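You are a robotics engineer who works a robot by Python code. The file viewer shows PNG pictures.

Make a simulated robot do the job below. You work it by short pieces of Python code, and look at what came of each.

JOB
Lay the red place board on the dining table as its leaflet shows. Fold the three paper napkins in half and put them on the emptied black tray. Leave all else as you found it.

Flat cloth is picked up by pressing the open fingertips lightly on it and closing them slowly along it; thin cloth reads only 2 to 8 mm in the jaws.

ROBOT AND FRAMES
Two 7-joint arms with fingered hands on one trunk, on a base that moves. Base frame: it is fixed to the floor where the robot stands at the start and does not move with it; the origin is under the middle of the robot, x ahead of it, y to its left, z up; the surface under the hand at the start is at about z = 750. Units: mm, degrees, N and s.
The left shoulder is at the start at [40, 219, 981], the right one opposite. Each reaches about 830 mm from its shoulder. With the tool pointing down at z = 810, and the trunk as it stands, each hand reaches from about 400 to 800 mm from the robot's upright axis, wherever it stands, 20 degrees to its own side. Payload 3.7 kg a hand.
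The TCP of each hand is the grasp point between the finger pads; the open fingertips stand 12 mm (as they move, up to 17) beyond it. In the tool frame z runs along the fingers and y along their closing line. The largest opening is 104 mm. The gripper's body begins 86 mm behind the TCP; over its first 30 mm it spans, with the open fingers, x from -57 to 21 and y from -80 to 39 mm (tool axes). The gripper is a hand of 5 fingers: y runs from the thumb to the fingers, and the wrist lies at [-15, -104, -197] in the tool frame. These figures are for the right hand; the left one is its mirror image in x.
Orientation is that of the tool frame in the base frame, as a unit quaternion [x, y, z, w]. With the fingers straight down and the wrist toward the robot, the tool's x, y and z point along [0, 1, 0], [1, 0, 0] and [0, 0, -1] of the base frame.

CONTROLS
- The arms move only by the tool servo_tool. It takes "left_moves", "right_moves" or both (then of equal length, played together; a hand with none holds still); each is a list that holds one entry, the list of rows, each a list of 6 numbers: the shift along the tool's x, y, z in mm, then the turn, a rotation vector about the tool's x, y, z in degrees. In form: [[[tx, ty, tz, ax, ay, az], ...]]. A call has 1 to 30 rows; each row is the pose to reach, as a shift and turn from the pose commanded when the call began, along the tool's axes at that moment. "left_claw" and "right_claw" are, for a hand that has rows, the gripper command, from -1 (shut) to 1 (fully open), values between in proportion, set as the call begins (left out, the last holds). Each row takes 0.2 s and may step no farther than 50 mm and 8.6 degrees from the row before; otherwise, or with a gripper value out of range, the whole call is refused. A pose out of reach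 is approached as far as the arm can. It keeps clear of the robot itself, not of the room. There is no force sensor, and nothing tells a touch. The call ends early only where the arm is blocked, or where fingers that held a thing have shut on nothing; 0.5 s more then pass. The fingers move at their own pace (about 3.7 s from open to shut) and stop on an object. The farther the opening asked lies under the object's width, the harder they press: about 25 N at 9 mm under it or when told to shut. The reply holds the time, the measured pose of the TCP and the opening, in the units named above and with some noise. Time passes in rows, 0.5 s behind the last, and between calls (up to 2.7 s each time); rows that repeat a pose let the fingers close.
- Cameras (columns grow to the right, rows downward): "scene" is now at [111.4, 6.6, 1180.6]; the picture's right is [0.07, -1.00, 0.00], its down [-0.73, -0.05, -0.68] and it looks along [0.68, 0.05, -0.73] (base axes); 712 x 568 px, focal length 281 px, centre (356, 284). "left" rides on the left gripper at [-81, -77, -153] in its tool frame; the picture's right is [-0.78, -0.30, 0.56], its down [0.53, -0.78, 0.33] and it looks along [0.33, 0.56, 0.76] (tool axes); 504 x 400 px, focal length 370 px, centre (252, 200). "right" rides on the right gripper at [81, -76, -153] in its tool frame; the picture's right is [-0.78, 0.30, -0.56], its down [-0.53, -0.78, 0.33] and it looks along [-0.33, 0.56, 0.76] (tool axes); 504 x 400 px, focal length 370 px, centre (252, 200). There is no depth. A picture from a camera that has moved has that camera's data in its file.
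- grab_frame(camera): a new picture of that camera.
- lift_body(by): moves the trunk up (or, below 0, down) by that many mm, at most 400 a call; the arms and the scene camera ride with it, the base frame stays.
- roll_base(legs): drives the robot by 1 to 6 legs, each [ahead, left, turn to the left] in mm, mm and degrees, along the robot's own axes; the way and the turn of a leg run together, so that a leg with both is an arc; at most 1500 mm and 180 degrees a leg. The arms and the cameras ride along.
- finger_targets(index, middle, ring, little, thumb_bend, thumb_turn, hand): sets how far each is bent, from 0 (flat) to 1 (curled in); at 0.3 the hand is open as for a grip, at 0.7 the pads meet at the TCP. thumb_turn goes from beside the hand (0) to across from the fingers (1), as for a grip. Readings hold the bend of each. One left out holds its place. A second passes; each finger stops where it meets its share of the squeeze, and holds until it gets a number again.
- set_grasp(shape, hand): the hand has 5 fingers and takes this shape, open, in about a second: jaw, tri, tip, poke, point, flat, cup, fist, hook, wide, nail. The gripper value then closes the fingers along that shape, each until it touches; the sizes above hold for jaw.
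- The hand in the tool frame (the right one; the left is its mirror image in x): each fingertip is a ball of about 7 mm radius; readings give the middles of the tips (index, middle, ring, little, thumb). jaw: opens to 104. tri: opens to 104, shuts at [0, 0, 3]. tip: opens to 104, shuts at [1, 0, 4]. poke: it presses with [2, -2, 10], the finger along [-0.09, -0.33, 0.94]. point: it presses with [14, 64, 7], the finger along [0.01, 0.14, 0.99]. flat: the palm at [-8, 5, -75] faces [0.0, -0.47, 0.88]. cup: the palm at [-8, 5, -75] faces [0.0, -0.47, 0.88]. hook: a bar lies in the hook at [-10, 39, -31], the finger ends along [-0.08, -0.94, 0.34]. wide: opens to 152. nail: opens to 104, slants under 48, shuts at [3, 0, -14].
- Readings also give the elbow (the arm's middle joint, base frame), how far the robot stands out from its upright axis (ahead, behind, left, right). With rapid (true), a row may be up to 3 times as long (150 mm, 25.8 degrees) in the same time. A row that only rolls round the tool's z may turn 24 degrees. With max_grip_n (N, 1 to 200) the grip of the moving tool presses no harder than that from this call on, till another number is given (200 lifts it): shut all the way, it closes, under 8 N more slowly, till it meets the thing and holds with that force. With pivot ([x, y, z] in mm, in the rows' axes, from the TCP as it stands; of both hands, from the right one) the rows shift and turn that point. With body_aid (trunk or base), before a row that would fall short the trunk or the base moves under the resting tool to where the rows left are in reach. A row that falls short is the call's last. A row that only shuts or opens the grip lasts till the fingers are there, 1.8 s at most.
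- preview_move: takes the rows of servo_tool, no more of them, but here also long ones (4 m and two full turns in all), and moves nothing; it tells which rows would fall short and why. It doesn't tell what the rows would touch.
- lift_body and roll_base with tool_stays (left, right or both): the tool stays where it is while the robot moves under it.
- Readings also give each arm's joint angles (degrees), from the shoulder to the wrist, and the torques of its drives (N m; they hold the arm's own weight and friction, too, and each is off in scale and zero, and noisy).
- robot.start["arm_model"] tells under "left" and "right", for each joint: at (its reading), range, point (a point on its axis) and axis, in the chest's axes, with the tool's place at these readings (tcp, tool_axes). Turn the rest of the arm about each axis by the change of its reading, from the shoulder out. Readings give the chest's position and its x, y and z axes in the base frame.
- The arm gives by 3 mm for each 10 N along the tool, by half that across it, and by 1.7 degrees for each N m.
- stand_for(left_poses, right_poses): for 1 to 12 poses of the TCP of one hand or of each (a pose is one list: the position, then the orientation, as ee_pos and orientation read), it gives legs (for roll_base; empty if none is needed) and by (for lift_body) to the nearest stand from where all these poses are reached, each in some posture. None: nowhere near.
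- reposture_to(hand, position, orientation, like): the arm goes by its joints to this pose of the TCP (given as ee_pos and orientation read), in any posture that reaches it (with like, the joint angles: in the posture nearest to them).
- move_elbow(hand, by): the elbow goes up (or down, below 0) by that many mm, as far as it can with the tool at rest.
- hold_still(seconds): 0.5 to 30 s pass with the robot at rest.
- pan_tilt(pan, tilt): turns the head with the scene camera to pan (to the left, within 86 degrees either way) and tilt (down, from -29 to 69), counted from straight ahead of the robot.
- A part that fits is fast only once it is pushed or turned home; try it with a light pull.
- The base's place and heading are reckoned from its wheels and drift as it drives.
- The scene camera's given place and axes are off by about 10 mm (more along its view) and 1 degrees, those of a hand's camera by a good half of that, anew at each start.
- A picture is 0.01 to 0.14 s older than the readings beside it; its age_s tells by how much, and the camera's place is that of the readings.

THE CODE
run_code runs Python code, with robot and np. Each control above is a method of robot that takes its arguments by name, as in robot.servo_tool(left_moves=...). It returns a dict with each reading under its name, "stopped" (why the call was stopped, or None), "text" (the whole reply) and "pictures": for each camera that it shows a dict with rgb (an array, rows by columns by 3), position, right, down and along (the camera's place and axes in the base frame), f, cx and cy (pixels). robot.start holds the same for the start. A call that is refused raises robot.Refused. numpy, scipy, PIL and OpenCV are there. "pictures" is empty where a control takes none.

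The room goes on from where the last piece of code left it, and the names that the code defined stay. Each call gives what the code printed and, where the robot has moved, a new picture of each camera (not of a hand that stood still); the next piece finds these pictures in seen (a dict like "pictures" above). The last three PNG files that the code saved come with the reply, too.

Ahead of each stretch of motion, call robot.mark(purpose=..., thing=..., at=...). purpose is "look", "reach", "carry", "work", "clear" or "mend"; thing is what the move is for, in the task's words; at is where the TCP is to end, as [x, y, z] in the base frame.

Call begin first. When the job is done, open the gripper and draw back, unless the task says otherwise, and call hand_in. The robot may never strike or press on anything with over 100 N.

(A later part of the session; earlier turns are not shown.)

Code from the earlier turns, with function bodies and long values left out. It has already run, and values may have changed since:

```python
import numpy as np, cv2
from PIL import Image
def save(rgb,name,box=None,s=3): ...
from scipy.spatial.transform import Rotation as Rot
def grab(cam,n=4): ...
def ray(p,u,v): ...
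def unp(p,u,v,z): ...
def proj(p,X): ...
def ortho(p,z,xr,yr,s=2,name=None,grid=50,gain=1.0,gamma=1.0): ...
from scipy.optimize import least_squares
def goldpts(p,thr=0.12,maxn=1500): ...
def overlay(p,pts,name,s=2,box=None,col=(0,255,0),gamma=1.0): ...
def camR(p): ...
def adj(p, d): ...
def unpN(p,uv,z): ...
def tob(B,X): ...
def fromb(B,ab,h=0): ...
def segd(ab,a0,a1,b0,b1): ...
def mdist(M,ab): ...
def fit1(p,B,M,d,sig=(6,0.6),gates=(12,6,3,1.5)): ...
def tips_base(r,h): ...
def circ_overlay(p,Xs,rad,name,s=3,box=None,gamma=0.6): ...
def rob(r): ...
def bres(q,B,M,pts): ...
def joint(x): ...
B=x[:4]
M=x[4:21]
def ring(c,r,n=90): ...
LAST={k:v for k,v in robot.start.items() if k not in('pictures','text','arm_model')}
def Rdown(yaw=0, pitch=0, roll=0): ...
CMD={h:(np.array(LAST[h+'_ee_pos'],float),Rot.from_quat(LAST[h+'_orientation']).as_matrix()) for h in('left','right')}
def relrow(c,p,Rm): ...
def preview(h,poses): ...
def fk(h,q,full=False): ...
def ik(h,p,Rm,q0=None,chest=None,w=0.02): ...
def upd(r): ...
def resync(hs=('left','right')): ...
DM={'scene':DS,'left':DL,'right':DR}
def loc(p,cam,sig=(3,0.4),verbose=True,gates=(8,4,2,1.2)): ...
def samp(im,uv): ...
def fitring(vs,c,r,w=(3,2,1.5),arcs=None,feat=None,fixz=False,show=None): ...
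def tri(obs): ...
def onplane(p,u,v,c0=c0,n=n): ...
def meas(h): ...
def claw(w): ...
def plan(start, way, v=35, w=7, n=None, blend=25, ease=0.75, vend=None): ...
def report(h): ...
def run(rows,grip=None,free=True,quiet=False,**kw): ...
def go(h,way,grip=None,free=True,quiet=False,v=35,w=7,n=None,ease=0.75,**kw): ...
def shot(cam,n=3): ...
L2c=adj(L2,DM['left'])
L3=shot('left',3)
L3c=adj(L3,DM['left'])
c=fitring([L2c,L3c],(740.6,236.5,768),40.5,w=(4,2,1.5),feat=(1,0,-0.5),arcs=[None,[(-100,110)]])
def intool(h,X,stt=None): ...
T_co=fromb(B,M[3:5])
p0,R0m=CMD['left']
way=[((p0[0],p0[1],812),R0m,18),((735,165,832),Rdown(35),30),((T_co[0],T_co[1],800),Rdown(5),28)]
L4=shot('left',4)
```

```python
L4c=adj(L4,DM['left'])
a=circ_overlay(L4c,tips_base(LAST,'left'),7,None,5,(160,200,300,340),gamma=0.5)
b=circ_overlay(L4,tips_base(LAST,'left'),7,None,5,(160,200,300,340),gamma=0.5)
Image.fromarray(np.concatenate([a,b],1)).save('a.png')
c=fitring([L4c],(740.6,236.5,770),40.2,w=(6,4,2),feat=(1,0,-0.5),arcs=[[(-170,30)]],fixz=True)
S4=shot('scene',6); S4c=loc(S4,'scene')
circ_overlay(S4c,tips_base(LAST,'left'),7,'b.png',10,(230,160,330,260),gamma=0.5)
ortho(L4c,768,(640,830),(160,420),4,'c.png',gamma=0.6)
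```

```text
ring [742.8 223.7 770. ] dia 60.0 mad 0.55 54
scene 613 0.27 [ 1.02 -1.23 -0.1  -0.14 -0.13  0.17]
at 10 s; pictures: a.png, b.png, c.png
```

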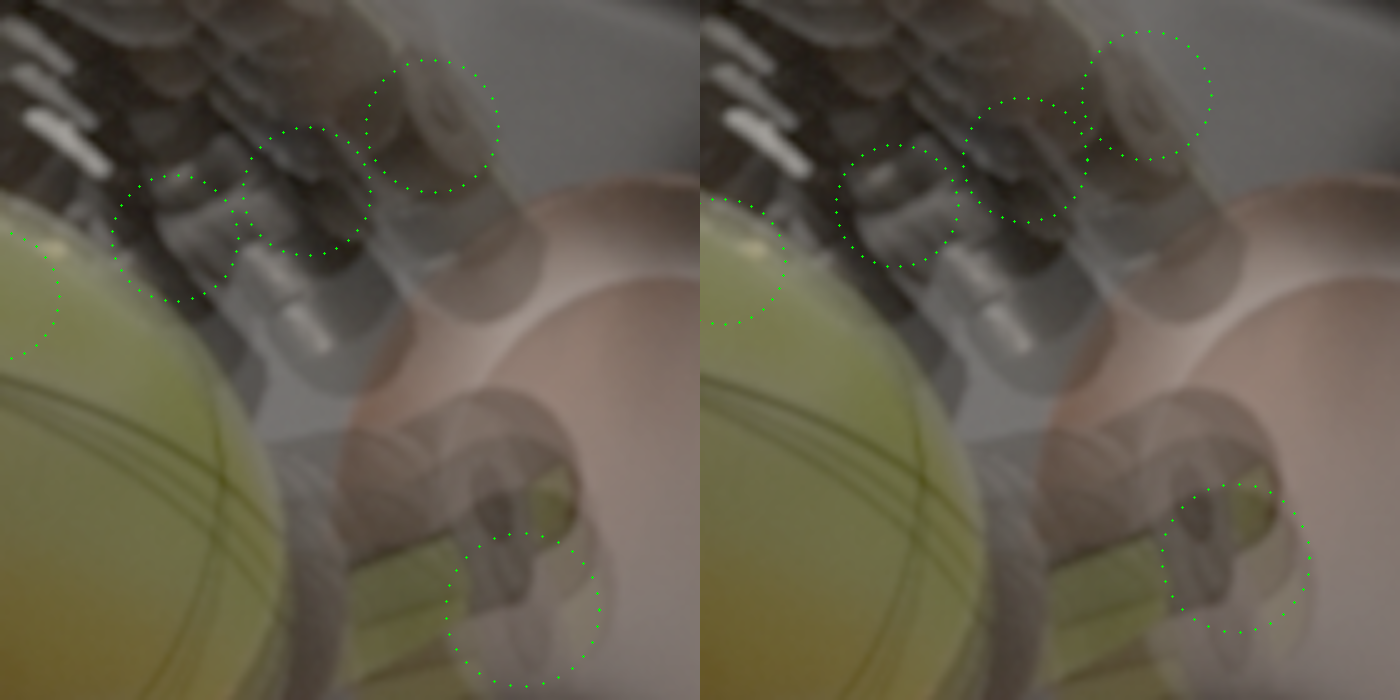

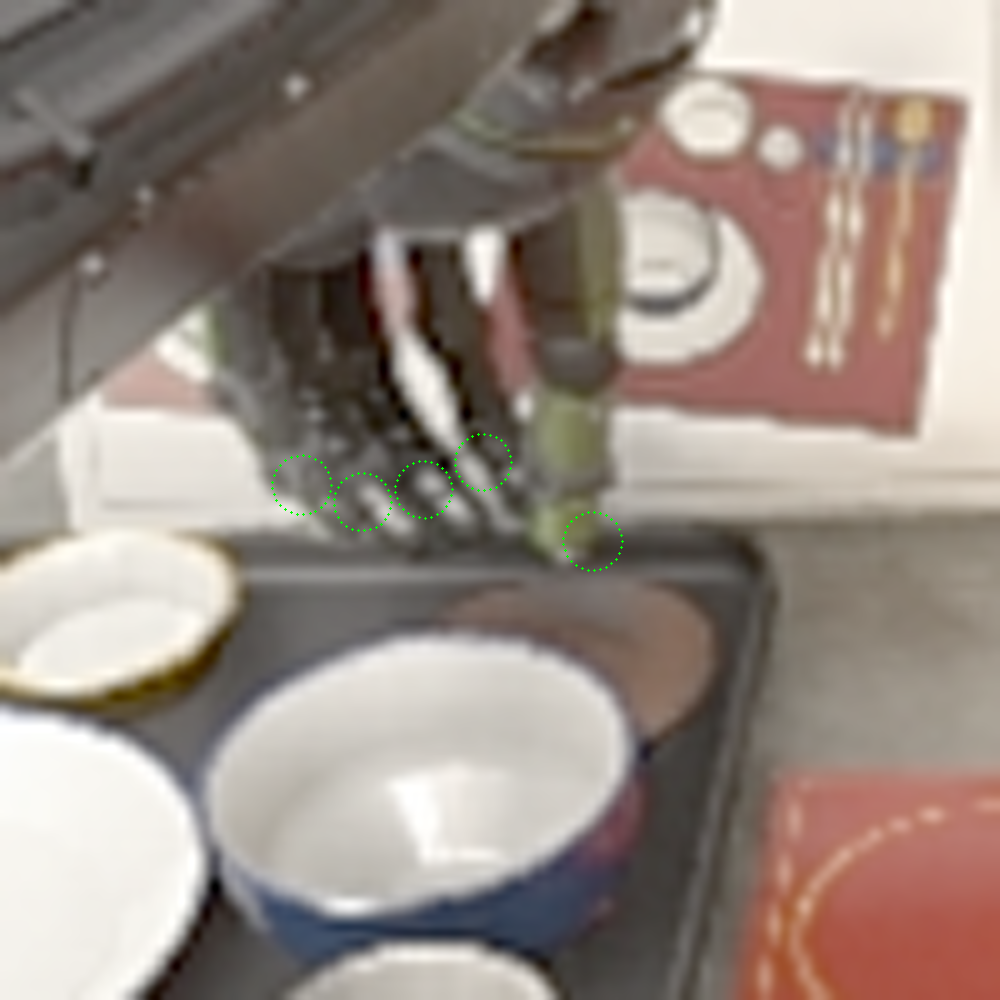

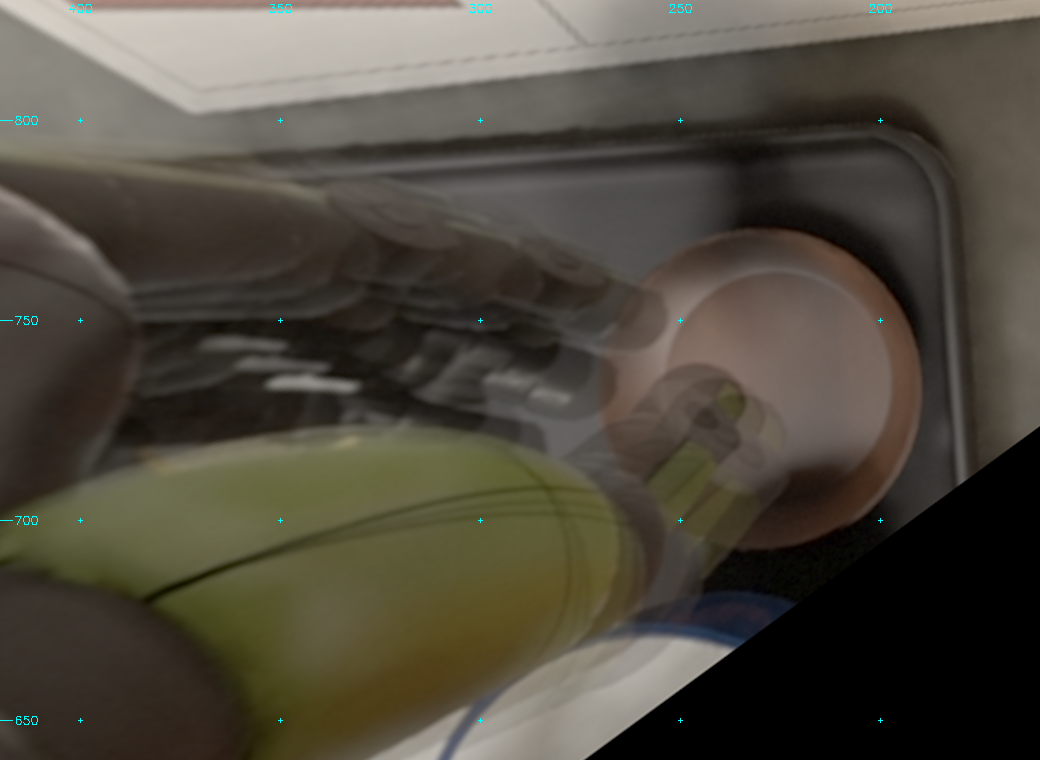

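```python
r=robot.preview_move(left_moves=[[[0,0,0,0,0,0]]]); print(r.keys()); print(r['text'])
L5=shot('left',5); S5=shot('scene',6)
L5c=adj(L5,DM['left'])
tp=np.array([[-6,7,4],[11,7,4],[27,8,0],[42,10,-12],[0,-8,3.]])
Rm=Rot.from_quat(LAST['left_orientation']).as_matrix(); tb=np.array(LAST['left_ee_pos'])+tp@Rm.T
a=circ_overlay(L5c,tb,7,None,5,(160,200,300,340),gamma=0.5)
b=circ_overlay(L5,tb,7,None,5,(160,200,300,340),gamma=0.5)
Image.fromarray(np.concatenate([a,b],1)).save('a.png')
S5c=loc(S5,'scene')
circ_overlay(S5c,tb,7,'b.png',10,(230,160,330,260),gamma=0.5)
```

```text
dict_keys(['stopped', 'text', 'every row is in reach', 'left fingertips at the last pose, as now bent (base frame)', 'pictures'])
every row is in reach
left fingertips at the last pose, as now bent (base frame): [[752.0, 234.0, 806.0], [739.0, 244.0, 806.0], [726.0, 254.0, 810.0], [713.0, 264.0, 822.0], [736.0, 223.0, 807.0]]
scene 610 0.26 [ 1.08 -1.31 -0.14 -0.15 -0.13  0.17]
at 10 s; pictures: scene, a.png, b.png
```

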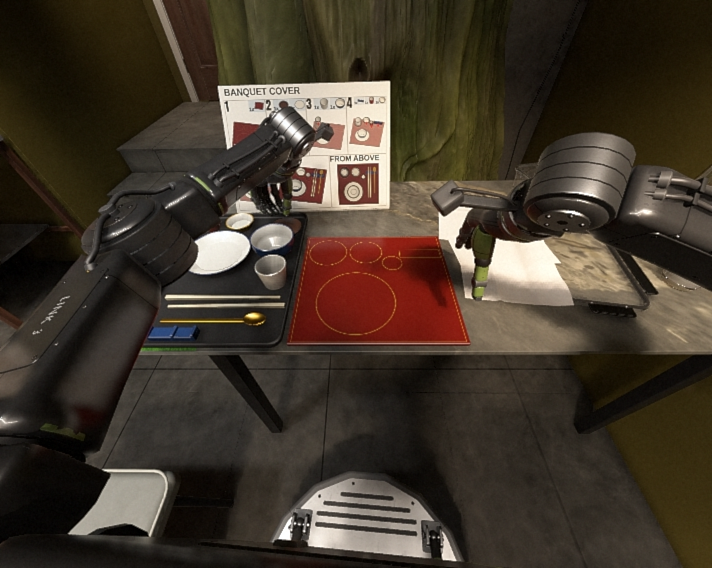

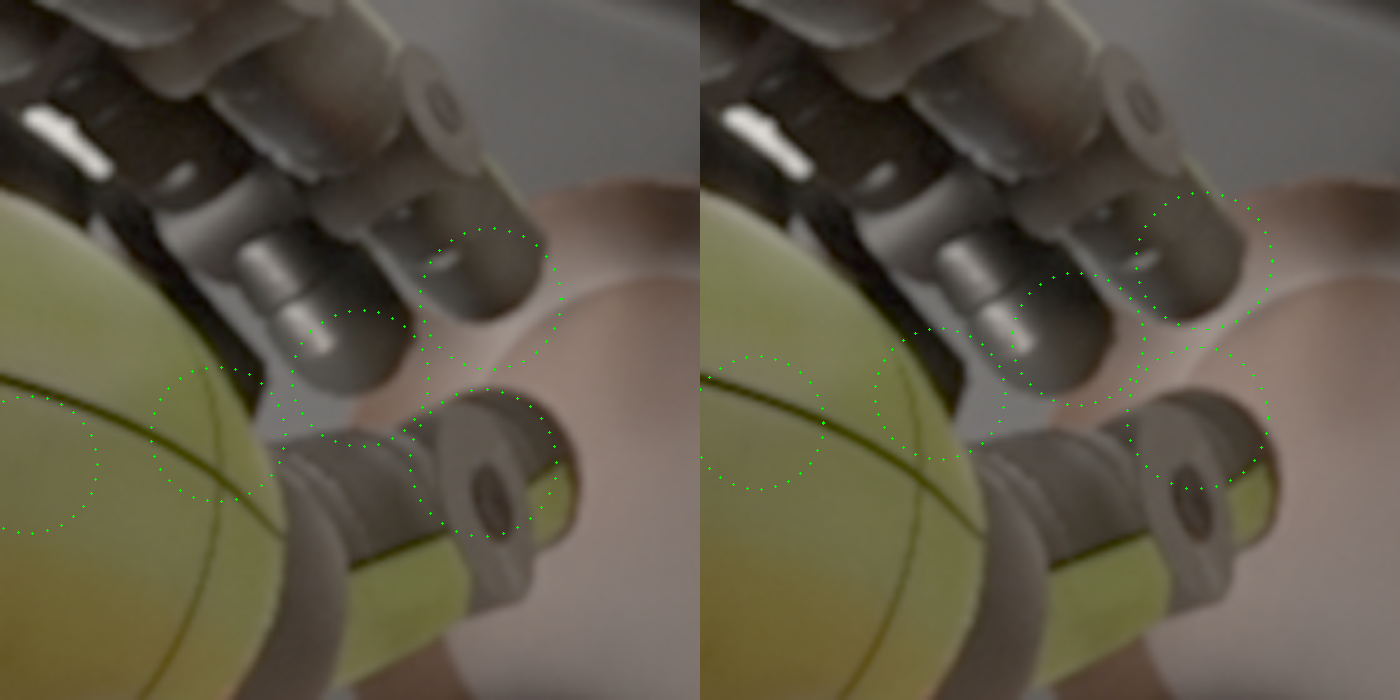

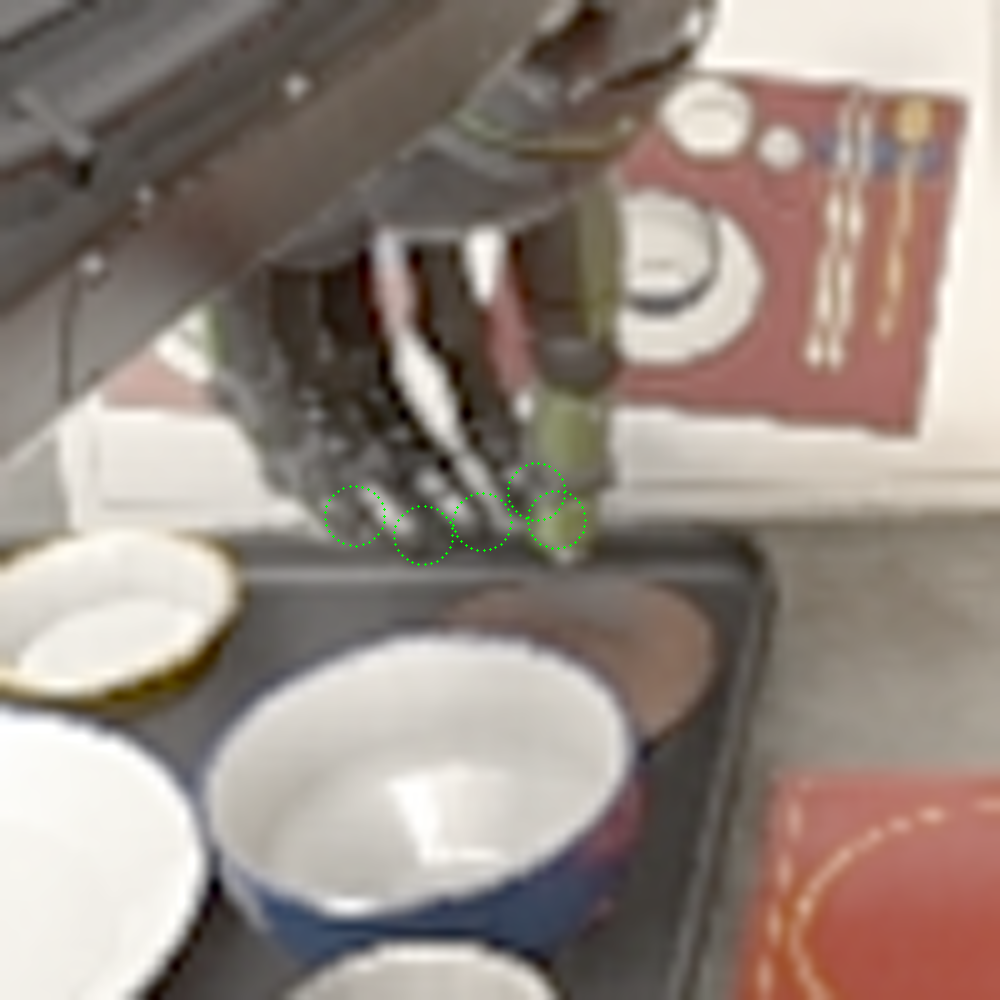

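```python
c=fitring([L5c],(733,229.5,768),40.2,w=(2,1.5),arcs=[[(-180,40),(75,110)]],fixz=True)
Rc=Rdown(44)
robot.mark(purpose='mend',thing='brown coaster',at=[c[0]+2,c[1]-1,766])
tgt=np.array([c[0],c[1],0])-3*Rc[:,0]+1*Rc[:,1]
p0,R0m=CMD['left']
rows=plan(CMD['left'],[((tgt[0],tgt[1],800),Rc)],n=13)
rows+=plan((np.array([tgt[0],tgt[1],800]),Rc),[((tgt[0],tgt[1],770),Rc,12)])
r=run({'left':rows},{'left':claw(89)},max_grip_n=200)
print(LAST['left_fingertips'])
```

```text
ring [732.9 229.2 768. ] dia 79.6 mad 0.25 79
left pos [735.8 227.8 769.9] err [ 0.1  0.1 -0.1] [0.  0.  0.2] w 88.1 bend [0.36, 0.36, 0.36, 0.37, 0.37, 0.98]
   q [82.2, 21.0, -75.6, 56.8, 41.2, -87.5, 77.5] tq [20.82, 0.11, 4.5, 0.48, -0.91, 0.18, 0.21]
[[-6.3, 51.7, 3.7], [10.8, 52.3, 3.5], [27.4, 52.4, 0.2], [43.5, 51.9, -16.4], [0.7, -52.9, 3.2]]
at 13 s; pictures: scene, left
```

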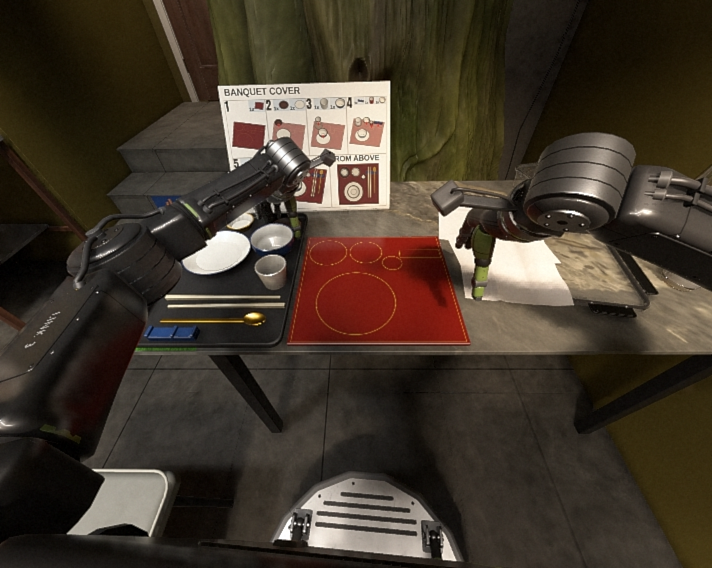

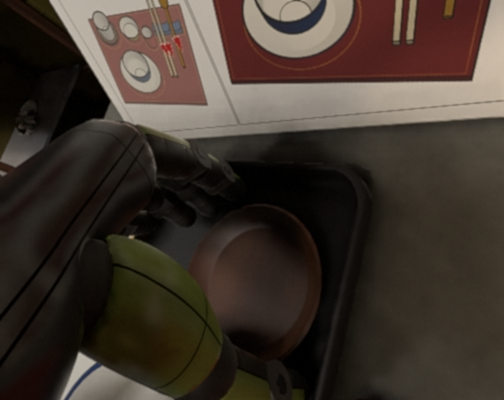

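```python
def jac(h,q):
    p,Rm=fk(h,q); J=np.zeros((6,7))
    for i in range(7):
        q2=np.array(q,float);q2[i]+=0.01;p2,R2=fk(h,q2); J[:3,i]=(p2-p)/np.radians(0.01)/1000; J[3:,i]=Rot.from_matrix(R2@Rm.T).as_rotvec()/np.radians(0.01)
    return J
def force(h,tq0):
    J=jac(h,LAST[h+'_joint angles'])[:3]; d=np.array(LAST[h+'_joint torques'])-np.array(tq0); W=1/np.array([.5,.4,.25,.25,.06,.06,.05])
    return -np.linalg.lstsq(J.T*W[:,None],d*W,rcond=None)[0]
def down(h,dz,n=2,grip=None,**kw):
    p0,R0m=CMD[h]; tq=list(LAST[h+'_joint torques'])
    r=run({h:[(p0+[0,0,-dz*(i+1)/n],R0m) for i in range(n)]},{h:grip},free=False,**kw); print('dF',force(h,tq).round(1),LAST[h+'_fingertips']); return r
r=down('left',6)
```

```text
left pos [735.9 227.8 766.3] err [0.2 0.1 2.3] [ 0.1 -0.2  0.2] w 88.1 bend [0.36, 0.36, 0.36, 0.37, 0.37, 0.98]
   q [81.7, 21.0, -75.6, 56.8, 40.8, -87.2, 77.9] tq [18.48, 0.77, 3.46, 1.01, -0.46, 0.32, 0.24]
dF [-1.   0.7  4.1] [[-6.3, 51.7, 3.7], [10.8, 52.3, 3.5], [27.4, 52.4, 0.2], [43.5, 51.9, -16.4], [0.7, -52.9, 3.2]]
at 14 s; pictures: scene, left
```

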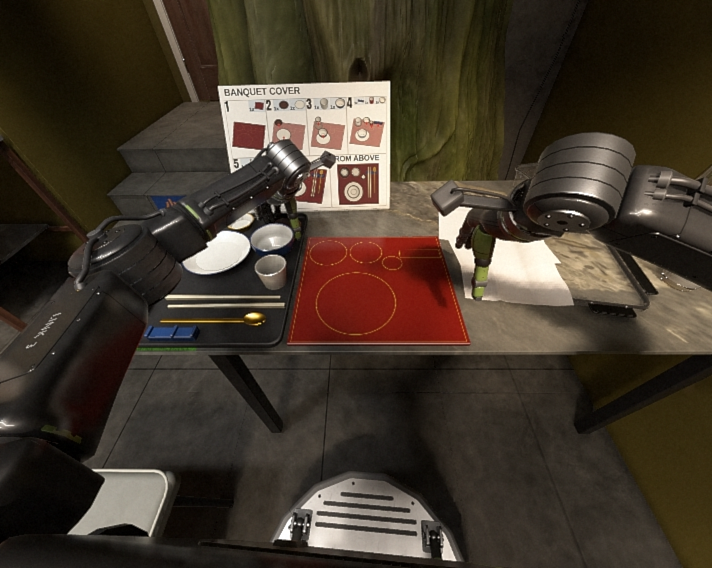

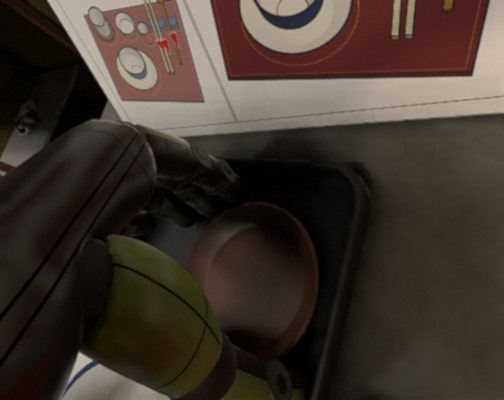

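```python
p0,R0m=CMD['left']; p1=np.array([p0[0],p0[1],766.6])
r=run({'left':[(p1,R0m)]*6},{'left':-1},free=False,max_grip_n=12)
print(LAST['left_fingertips'],LAST['time_s'])
```

```text
left pos [735.9 227.7 767.1] err [ 0.2 -0.   0.5] [ 0.1 -0.   0.2] w 61.6 bend [0.45, 0.45, 0.48, 0.33, 0.47, 1.0]
   q [81.8, 20.9, -75.5, 56.8, 40.9, -87.3, 77.7] tq [20.64, 0.7, 4.37, 1.03, -0.83, 0.21, 0.2]
[[-5.7, 38.6, 4.0], [11.2, 38.3, 4.6], [28.5, 36.4, -0.2], [41.9, 55.5, -18.9], [0.0, -37.1, 3.7]] 15.7
at 16 s; pictures: scene, left
```

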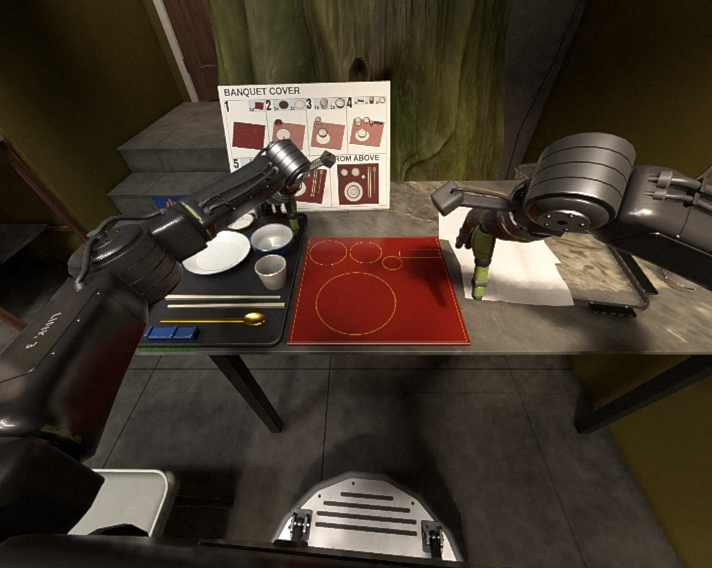

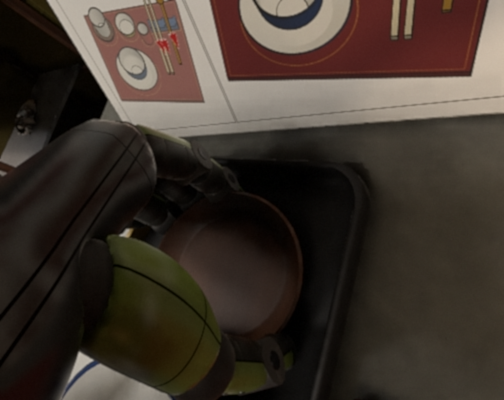

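```python
def tips_now(h):
    r=robot.preview_move(**{h+'_moves':[[[0,0,0,0,0,0]]]}); t=np.array(r[h+' fingertips at the last pose, as now bent (base frame)']); return t,(t-CMD[h][0])@CMD[h][1]
L6=shot('left',1); L6b=shot('left',4)
print(np.abs(L6['rgb']-L6b['rgb']).mean())
tb,tt=tips_now('left'); print(tt.round(0))
L6c=adj(L6b,DM['left'])
circ_overlay(L6c,tb,7,'a.png',4,(100,130,370,400),gamma=0.45)
```

```text
1.9061053240740742
[[ -6.  39.   4.]
 [ 11.  39.   4.]
 [ 28.  37.  -0.]
 [ 43.  56. -19.]
 [  0. -37.   3.]]
at 16 s; pictures: scene, a.png
```

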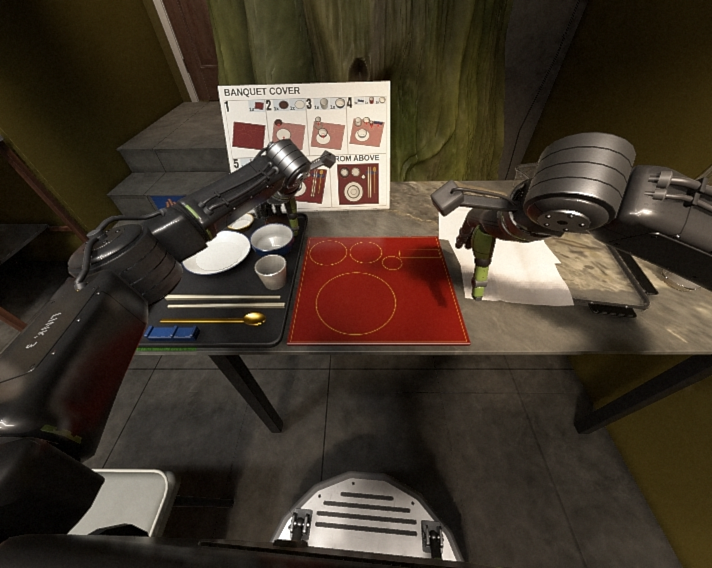

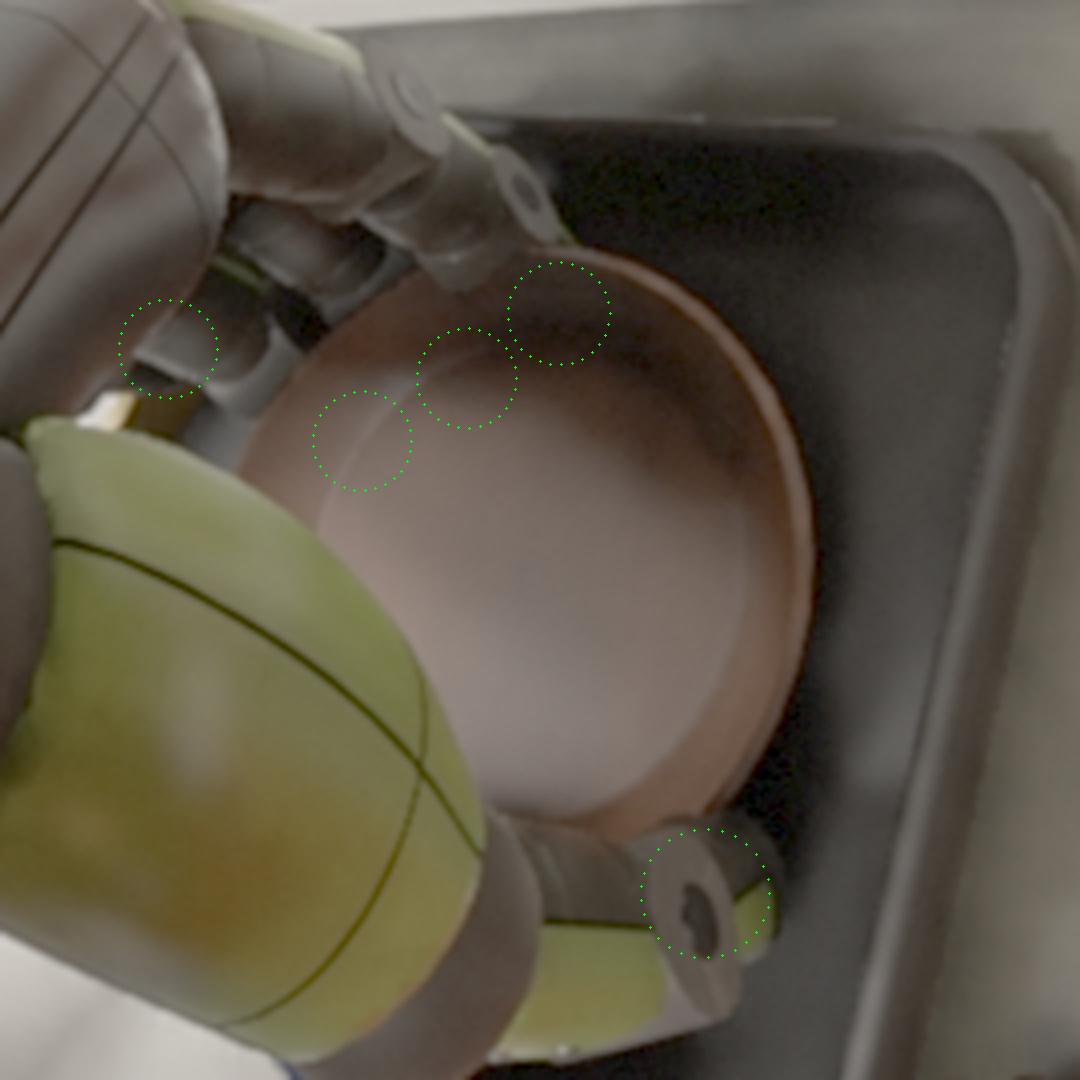

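```python
robot.mark(purpose='carry',thing='brown coaster',at=[T_co[0],T_co[1],772])
p0,R0m=CMD['left']
way=[((p0[0]+3,p0[1],808),R0m,15),((733,160,828),Rdown(30),28),((T_co[0],T_co[1],800),Rdown(5),26)]
r=go('left',way)
L7=shot('left',4); print(LAST['left_fingertips'])
```

```text
left pos [648.7 111.2 799.4] err [-0.9  0.3 -0.6] [-0.3 -0.2 -0.1] w 35.1 bend [0.61, 0.58, 0.53, 0.44, 0.57, 0.99]
   q [80.7, 29.0, -73.5, 90.8, 48.6, -84.8, 62.9] tq [18.45, 0.35, 6.62, 0.6, -0.69, 0.4, 0.15]
[[-5.6, 20.1, 2.9], [10.6, 23.6, 2.8], [27.9, 30.5, -0.2], [44.2, 42.7, -13.4], [-3.9, -23.5, 3.4]]
at 18 s; pictures: scene, left
```

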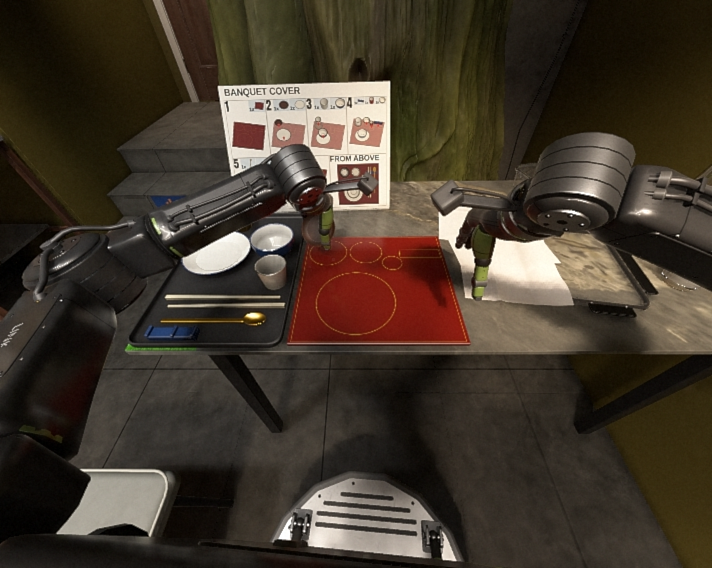

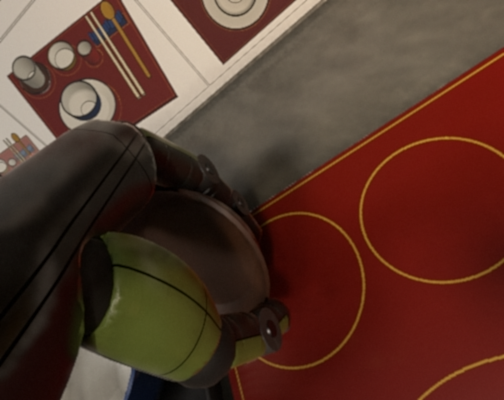

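```python
L7=shot('left',6); S7=shot('scene',8)
tb,tt=tips_now('left'); print(tt.round(0))
L7c=loc(L7,'left'); S7c=loc(S7,'scene')
circ_overlay(adj(L7,DM['left']),tb,7,'a.png',5,(100,150,320,390),gamma=0.45)
circ_overlay(S7c,tb,7,'b.png',12,(280,190,370,280),gamma=0.5)
```

```text
[[ -6.  20.   3.]
 [ 11.  25.   3.]
 [ 28.  30.  -0.]
 [ 44.  44. -13.]
 [ -4. -23.   3.]]
left 1220 0.16 [-2.31 -0.6   2.3  -0.48  0.48  0.25]
scene 594 0.24 [ 0.44 -1.6  -0.07 -0.19 -0.08  0.12]
at 18 s; pictures: scene, a.png, b.png
```

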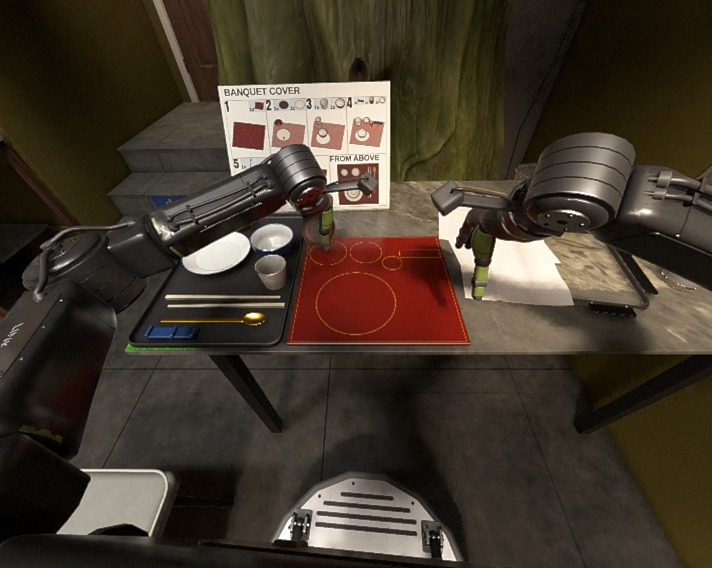

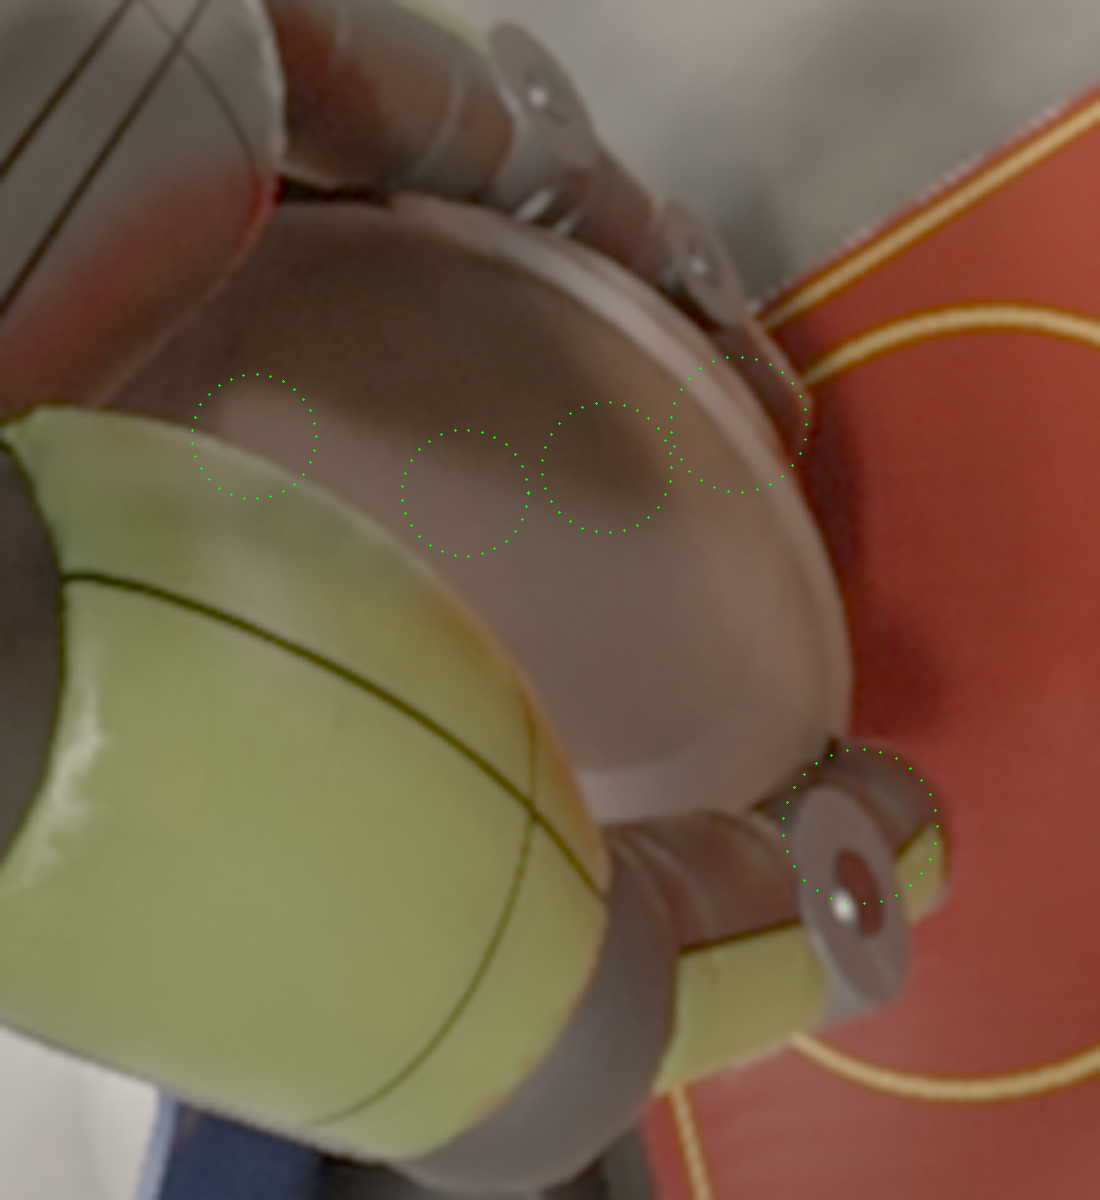

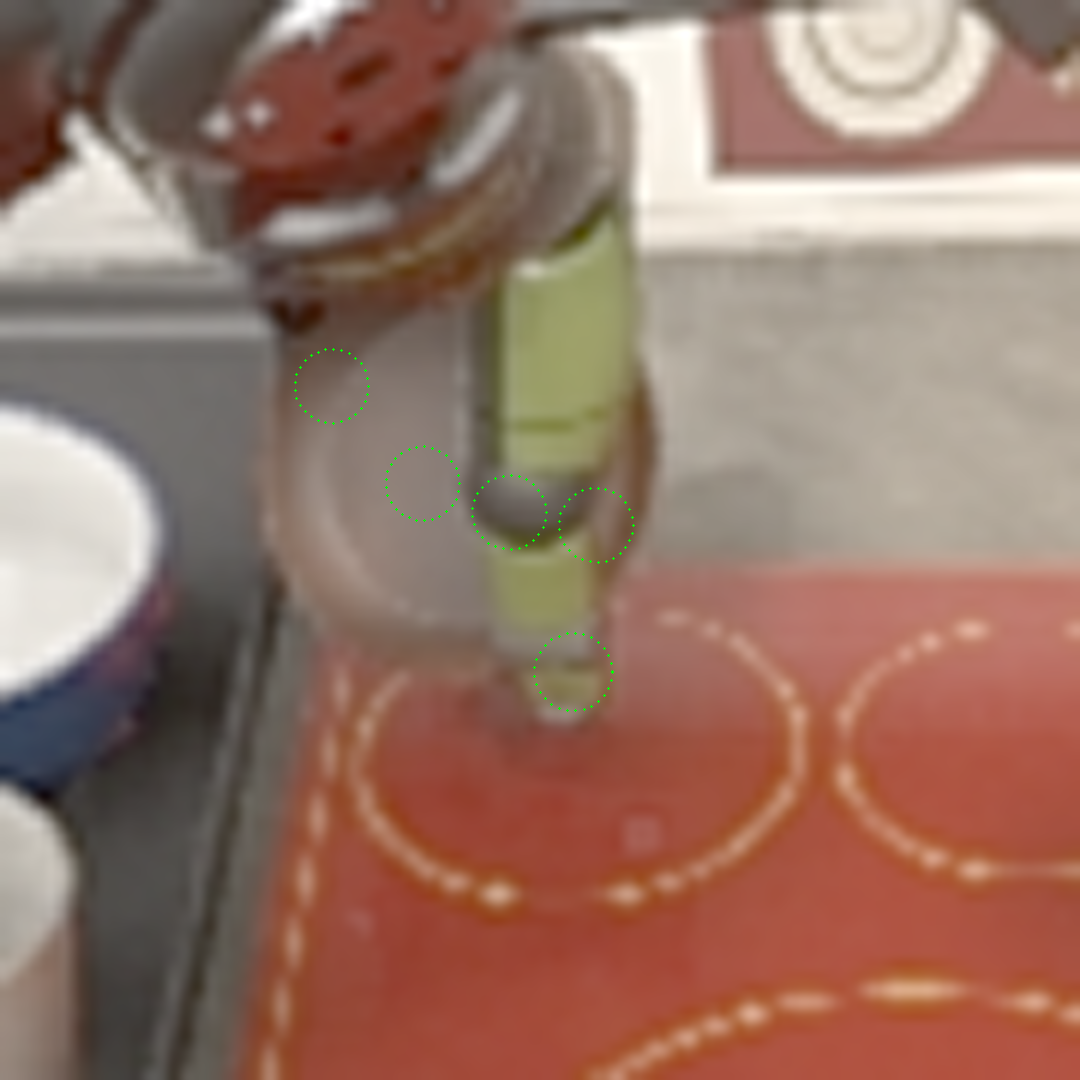

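```python
def fitdisc(obs,x0,r):
    # obs: list of (cam,pts); x: centre + two tilt angles
    def nrm(x): return Rot.from_rotvec([x[3],x[4],0]).apply([0,0,1])
    def f(x):
        nn=nrm(x); out=[]
        for p,pts in obs:
            for u,v in pts:
                o,d=ray(p,u,v); X=o+d*((x[:3]-o)@nn)/(d@nn); out.append((np.linalg.norm(X-x[:3])-r)*abs(d@nn/np.linalg.norm(d))**0.5)
        return np.array(out)
    s=least_squares(f,x0); return s.x[:3],nrm(s.x),np.abs(s.fun).mean()
pl=np.array([(290,205),(390,207),(520,252),(620,305),(720,390),(790,485),(835,580),(853,680),(840,745)])/5+[100,150]
ps=np.array([(268,400),(262,480),(285,580),(335,645),(410,678),(470,682),(645,520),(660,440),(645,360)])/12+[280,190]
c,nn,e=fitdisc([(L7c,pl),(S7c,ps)],np.array([660,122,825,0,-0.8]),40.3)
print(c,nn,e,np.degrees(np.arccos(nn[2])))
ct=intool('left',c); nt=meas('left')[1].T@nn; print(ct,nt)
u=np.cross(nn,[0,0,1]);u/=np.linalg.norm(u);v=np.cross(nn,u)
print('lowest',intool('left',c+40.3*v),'highest',intool('left',c-40.3*v))
```

```text
[656.91080864 129.08049422 820.34628564] [-0.71508775  0.26132774  0.64834969] 0.4249097803053807 49.58270945575024
[ 16.98522119   9.77538066 -21.01952732] [ 0.31822861 -0.68822746 -0.65197662]
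lowest [ 28.21208393 -13.98052436   9.53705184] highest [  5.75835844  33.53128569 -51.57610647]
at 18 s; pictures: none, as the robot has not moved
```

```python
def totold(p,X,cam='left'):
    a=adj(p,p['d']); b=adj(p,DM[cam]); return b['position']+camR(b)@camR(a).T@(np.asarray(X,float)-a['position'])
Tt=totold(L7,T_co); print(T_co,Tt)
Rc=Rdown(5); pc=Tt-12*Rc[:,0]-17*Rc[:,1]; pc[2]=772
tq=list(LAST['left_joint torques'])
r=go('left',[((pc[0],pc[1],785),Rc,15),(pc,Rc,7)],free=False); print(force('left',tq),LAST['left_fingertips'])
```

```text
[649.58253342 110.86280675 759.61839991] [649.54366152 109.02715398 760.91249552]
left pos [632.8  95.4 771.9] err [-0.9 -0.2 -0.1] [0.2 0.  0.1] w 33.9 bend [0.6, 0.57, 0.53, 0.45, 0.57, 1.0]
   q [78.9, 28.2, -76.5, 93.7, 46.2, -84.6, 67.7] tq [18.49, 0.39, 6.41, 0.06, -0.9, 0.28, 0.08]
[-0.93046533 -0.82268166  0.54388453] [[-6.0, 20.6, 4.2], [10.6, 23.6, 2.8], [27.6, 29.7, 0.2], [42.8, 42.4, -13.4], [-2.4, -23.4, 3.4]]
at 20 s; pictures: scene, left
```

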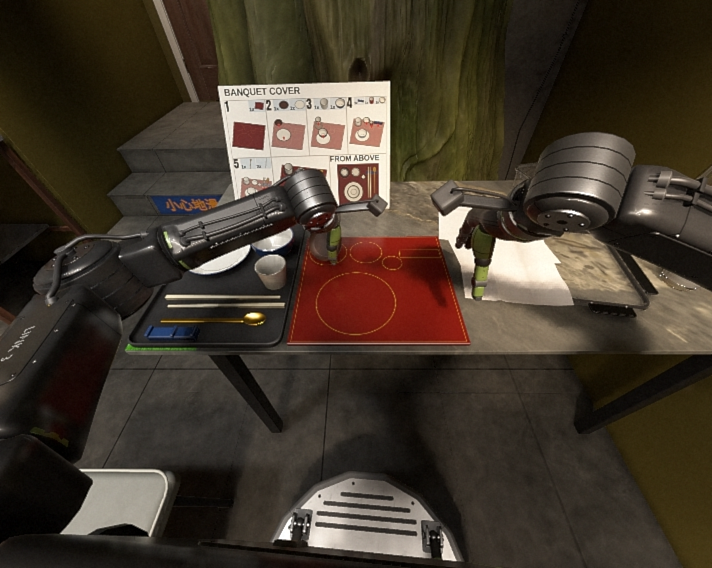

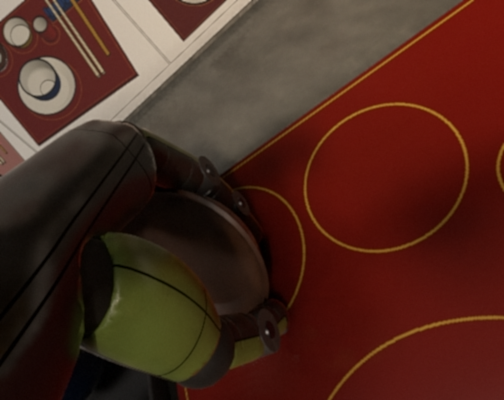

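```python
p0,R0m=CMD['left']; p1=Tt-4*Rc[:,0]; p1[2]=771
rows=[(p0+(p1-p0)*min(1,(i+1)/11)*np.array([1,1,0])+[0,0,771-p0[2]],Rc) for i in range(13)]
r=run({'left':rows},{'left':claw(100)},free=False); print(LAST['left_fingertips'])
L8=shot('left',4); L8c=loc(L8,'left'); ortho(L8c,771,(580,720),(30,180),5,'a.png',gamma=0.6)
```

```text
left pos [650.  104.8 771.3] err [ 0.1 -0.2  0.3] [0.2 0.  0.1] w 95.5 bend [0.32, 0.32, 0.31, 0.32, 0.34, 0.97]
   q [78.9, 28.1, -76.1, 89.8, 46.5, -82.3, 64.6] tq [18.36, -0.01, 6.29, 0.88, -0.84, 0.33, 0.2]
[[-5.6, 56.3, 2.7], [10.6, 57.7, 4.1], [28.7, 58.2, 0.1], [43.0, 56.4, -17.5], [-0.5, -58.4, 2.5]]
left 1217 0.16 [-1.75 -0.94  1.96 -0.64  0.27  0.27]
at 23 s; pictures: scene, left, a.png
```

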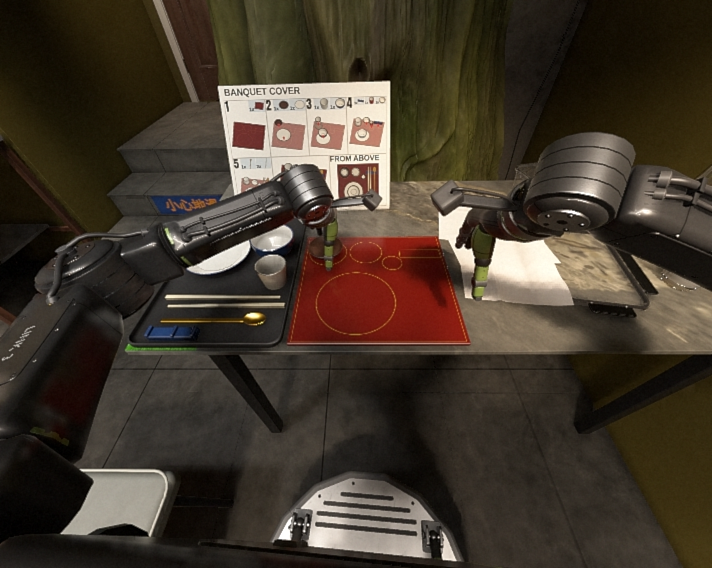

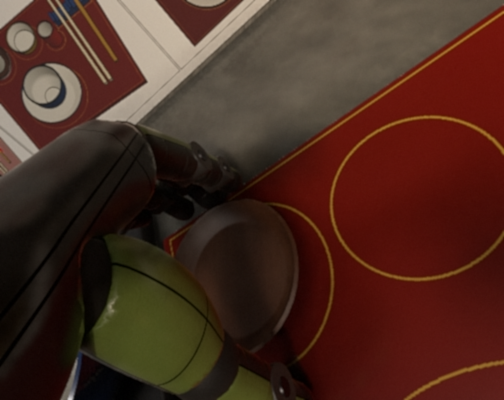

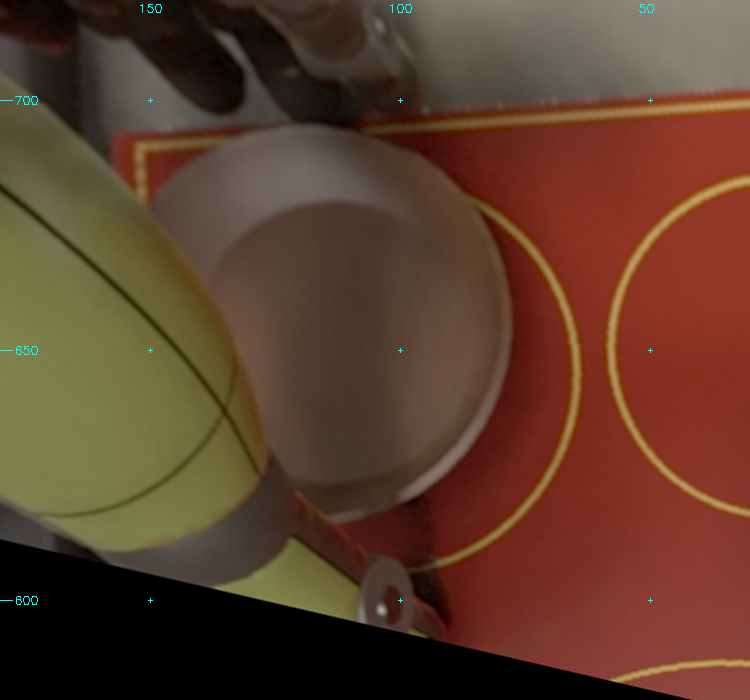

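```python
S8=shot('scene',6);S8c=loc(S8,'scene')
c=fitring([L8c],(655.5,117,771.5),40,w=(2,1.5),arcs=[[(-175,50)]],fixz=True)
wl=fitring([L8c],(653,114,763),29.5,w=(3,2,1.5),arcs=[[(-175,50)]],fixz=True)
cc=totold(L8,c[:3]); Tt=totold(L8,T_co); print(cc,Tt,cc-Tt)
```

```text
scene 570 0.24 [ 0.73 -1.58  0.07 -0.17 -0.09  0.18]
ring [655.  117.6 771.5] dia 80.2 mad 0.05 71
ring [651.5 117.3 763. ] dia 66.5 mad 0.26 71
[654.85584854 115.68395702 772.48559475] [649.55688474 108.90057623 760.54175079] [ 5.2989638   6.78338079 11.94384396]
at 23 s; pictures: none, as the robot has not moved
```

```python
robot.mark(purpose='work',thing='brown coaster',at=[652,88,774])
Rp=Rdown(42); X_,Y_=Rp[:,0],Rp[:,1]
# coaster centre in the tool frame when both tips touch: (19.7, 58-sqrt(46^2-9^2))
def tcp_for(c,gap): 
    p=np.array(c,float)-19.7*X_-(12.9-gap)*Y_; p[2]=774; return p
a=tcp_for(cc,5); b=tcp_for(Tt,0); print(a,b)
r=go('left',[(a,Rp,15),(b,Rp,4)],free=False)
L9=shot('left',4); L9c=loc(L9,'left'); ortho(L9c,771.5,(580,720),(30,180),5,'a.png',gamma=0.6)
c=fitring([L9c],(650,111,771.5),40,w=(4,2,1.5),arcs=[[(-140,90)]],fixz=True)
```

```text
[662.16687736  95.75787217 774.        ] [653.15218944  85.62883835 774.        ]
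left pos [652.7  85.5 774.3] err [-0.5 -0.1  0.3] [ 0.   0.1 -0.2] w 95.5 bend [0.32, 0.32, 0.31, 0.32, 0.34, 0.97]
   q [80.2, 12.9, -76.1, 75.9, 40.3, -104.7, 94.8] tq [18.59, 0.31, 5.41, 0.69, -0.78, -0.08, 0.21]
left 873 0.34 [ 0.9  -0.21  2.38 -0.41 -0.31  0.36]
ring [647.7 110.9 771.5] dia 81.1 mad 0.23 72
at 25 s; pictures: scene, left, a.png
```

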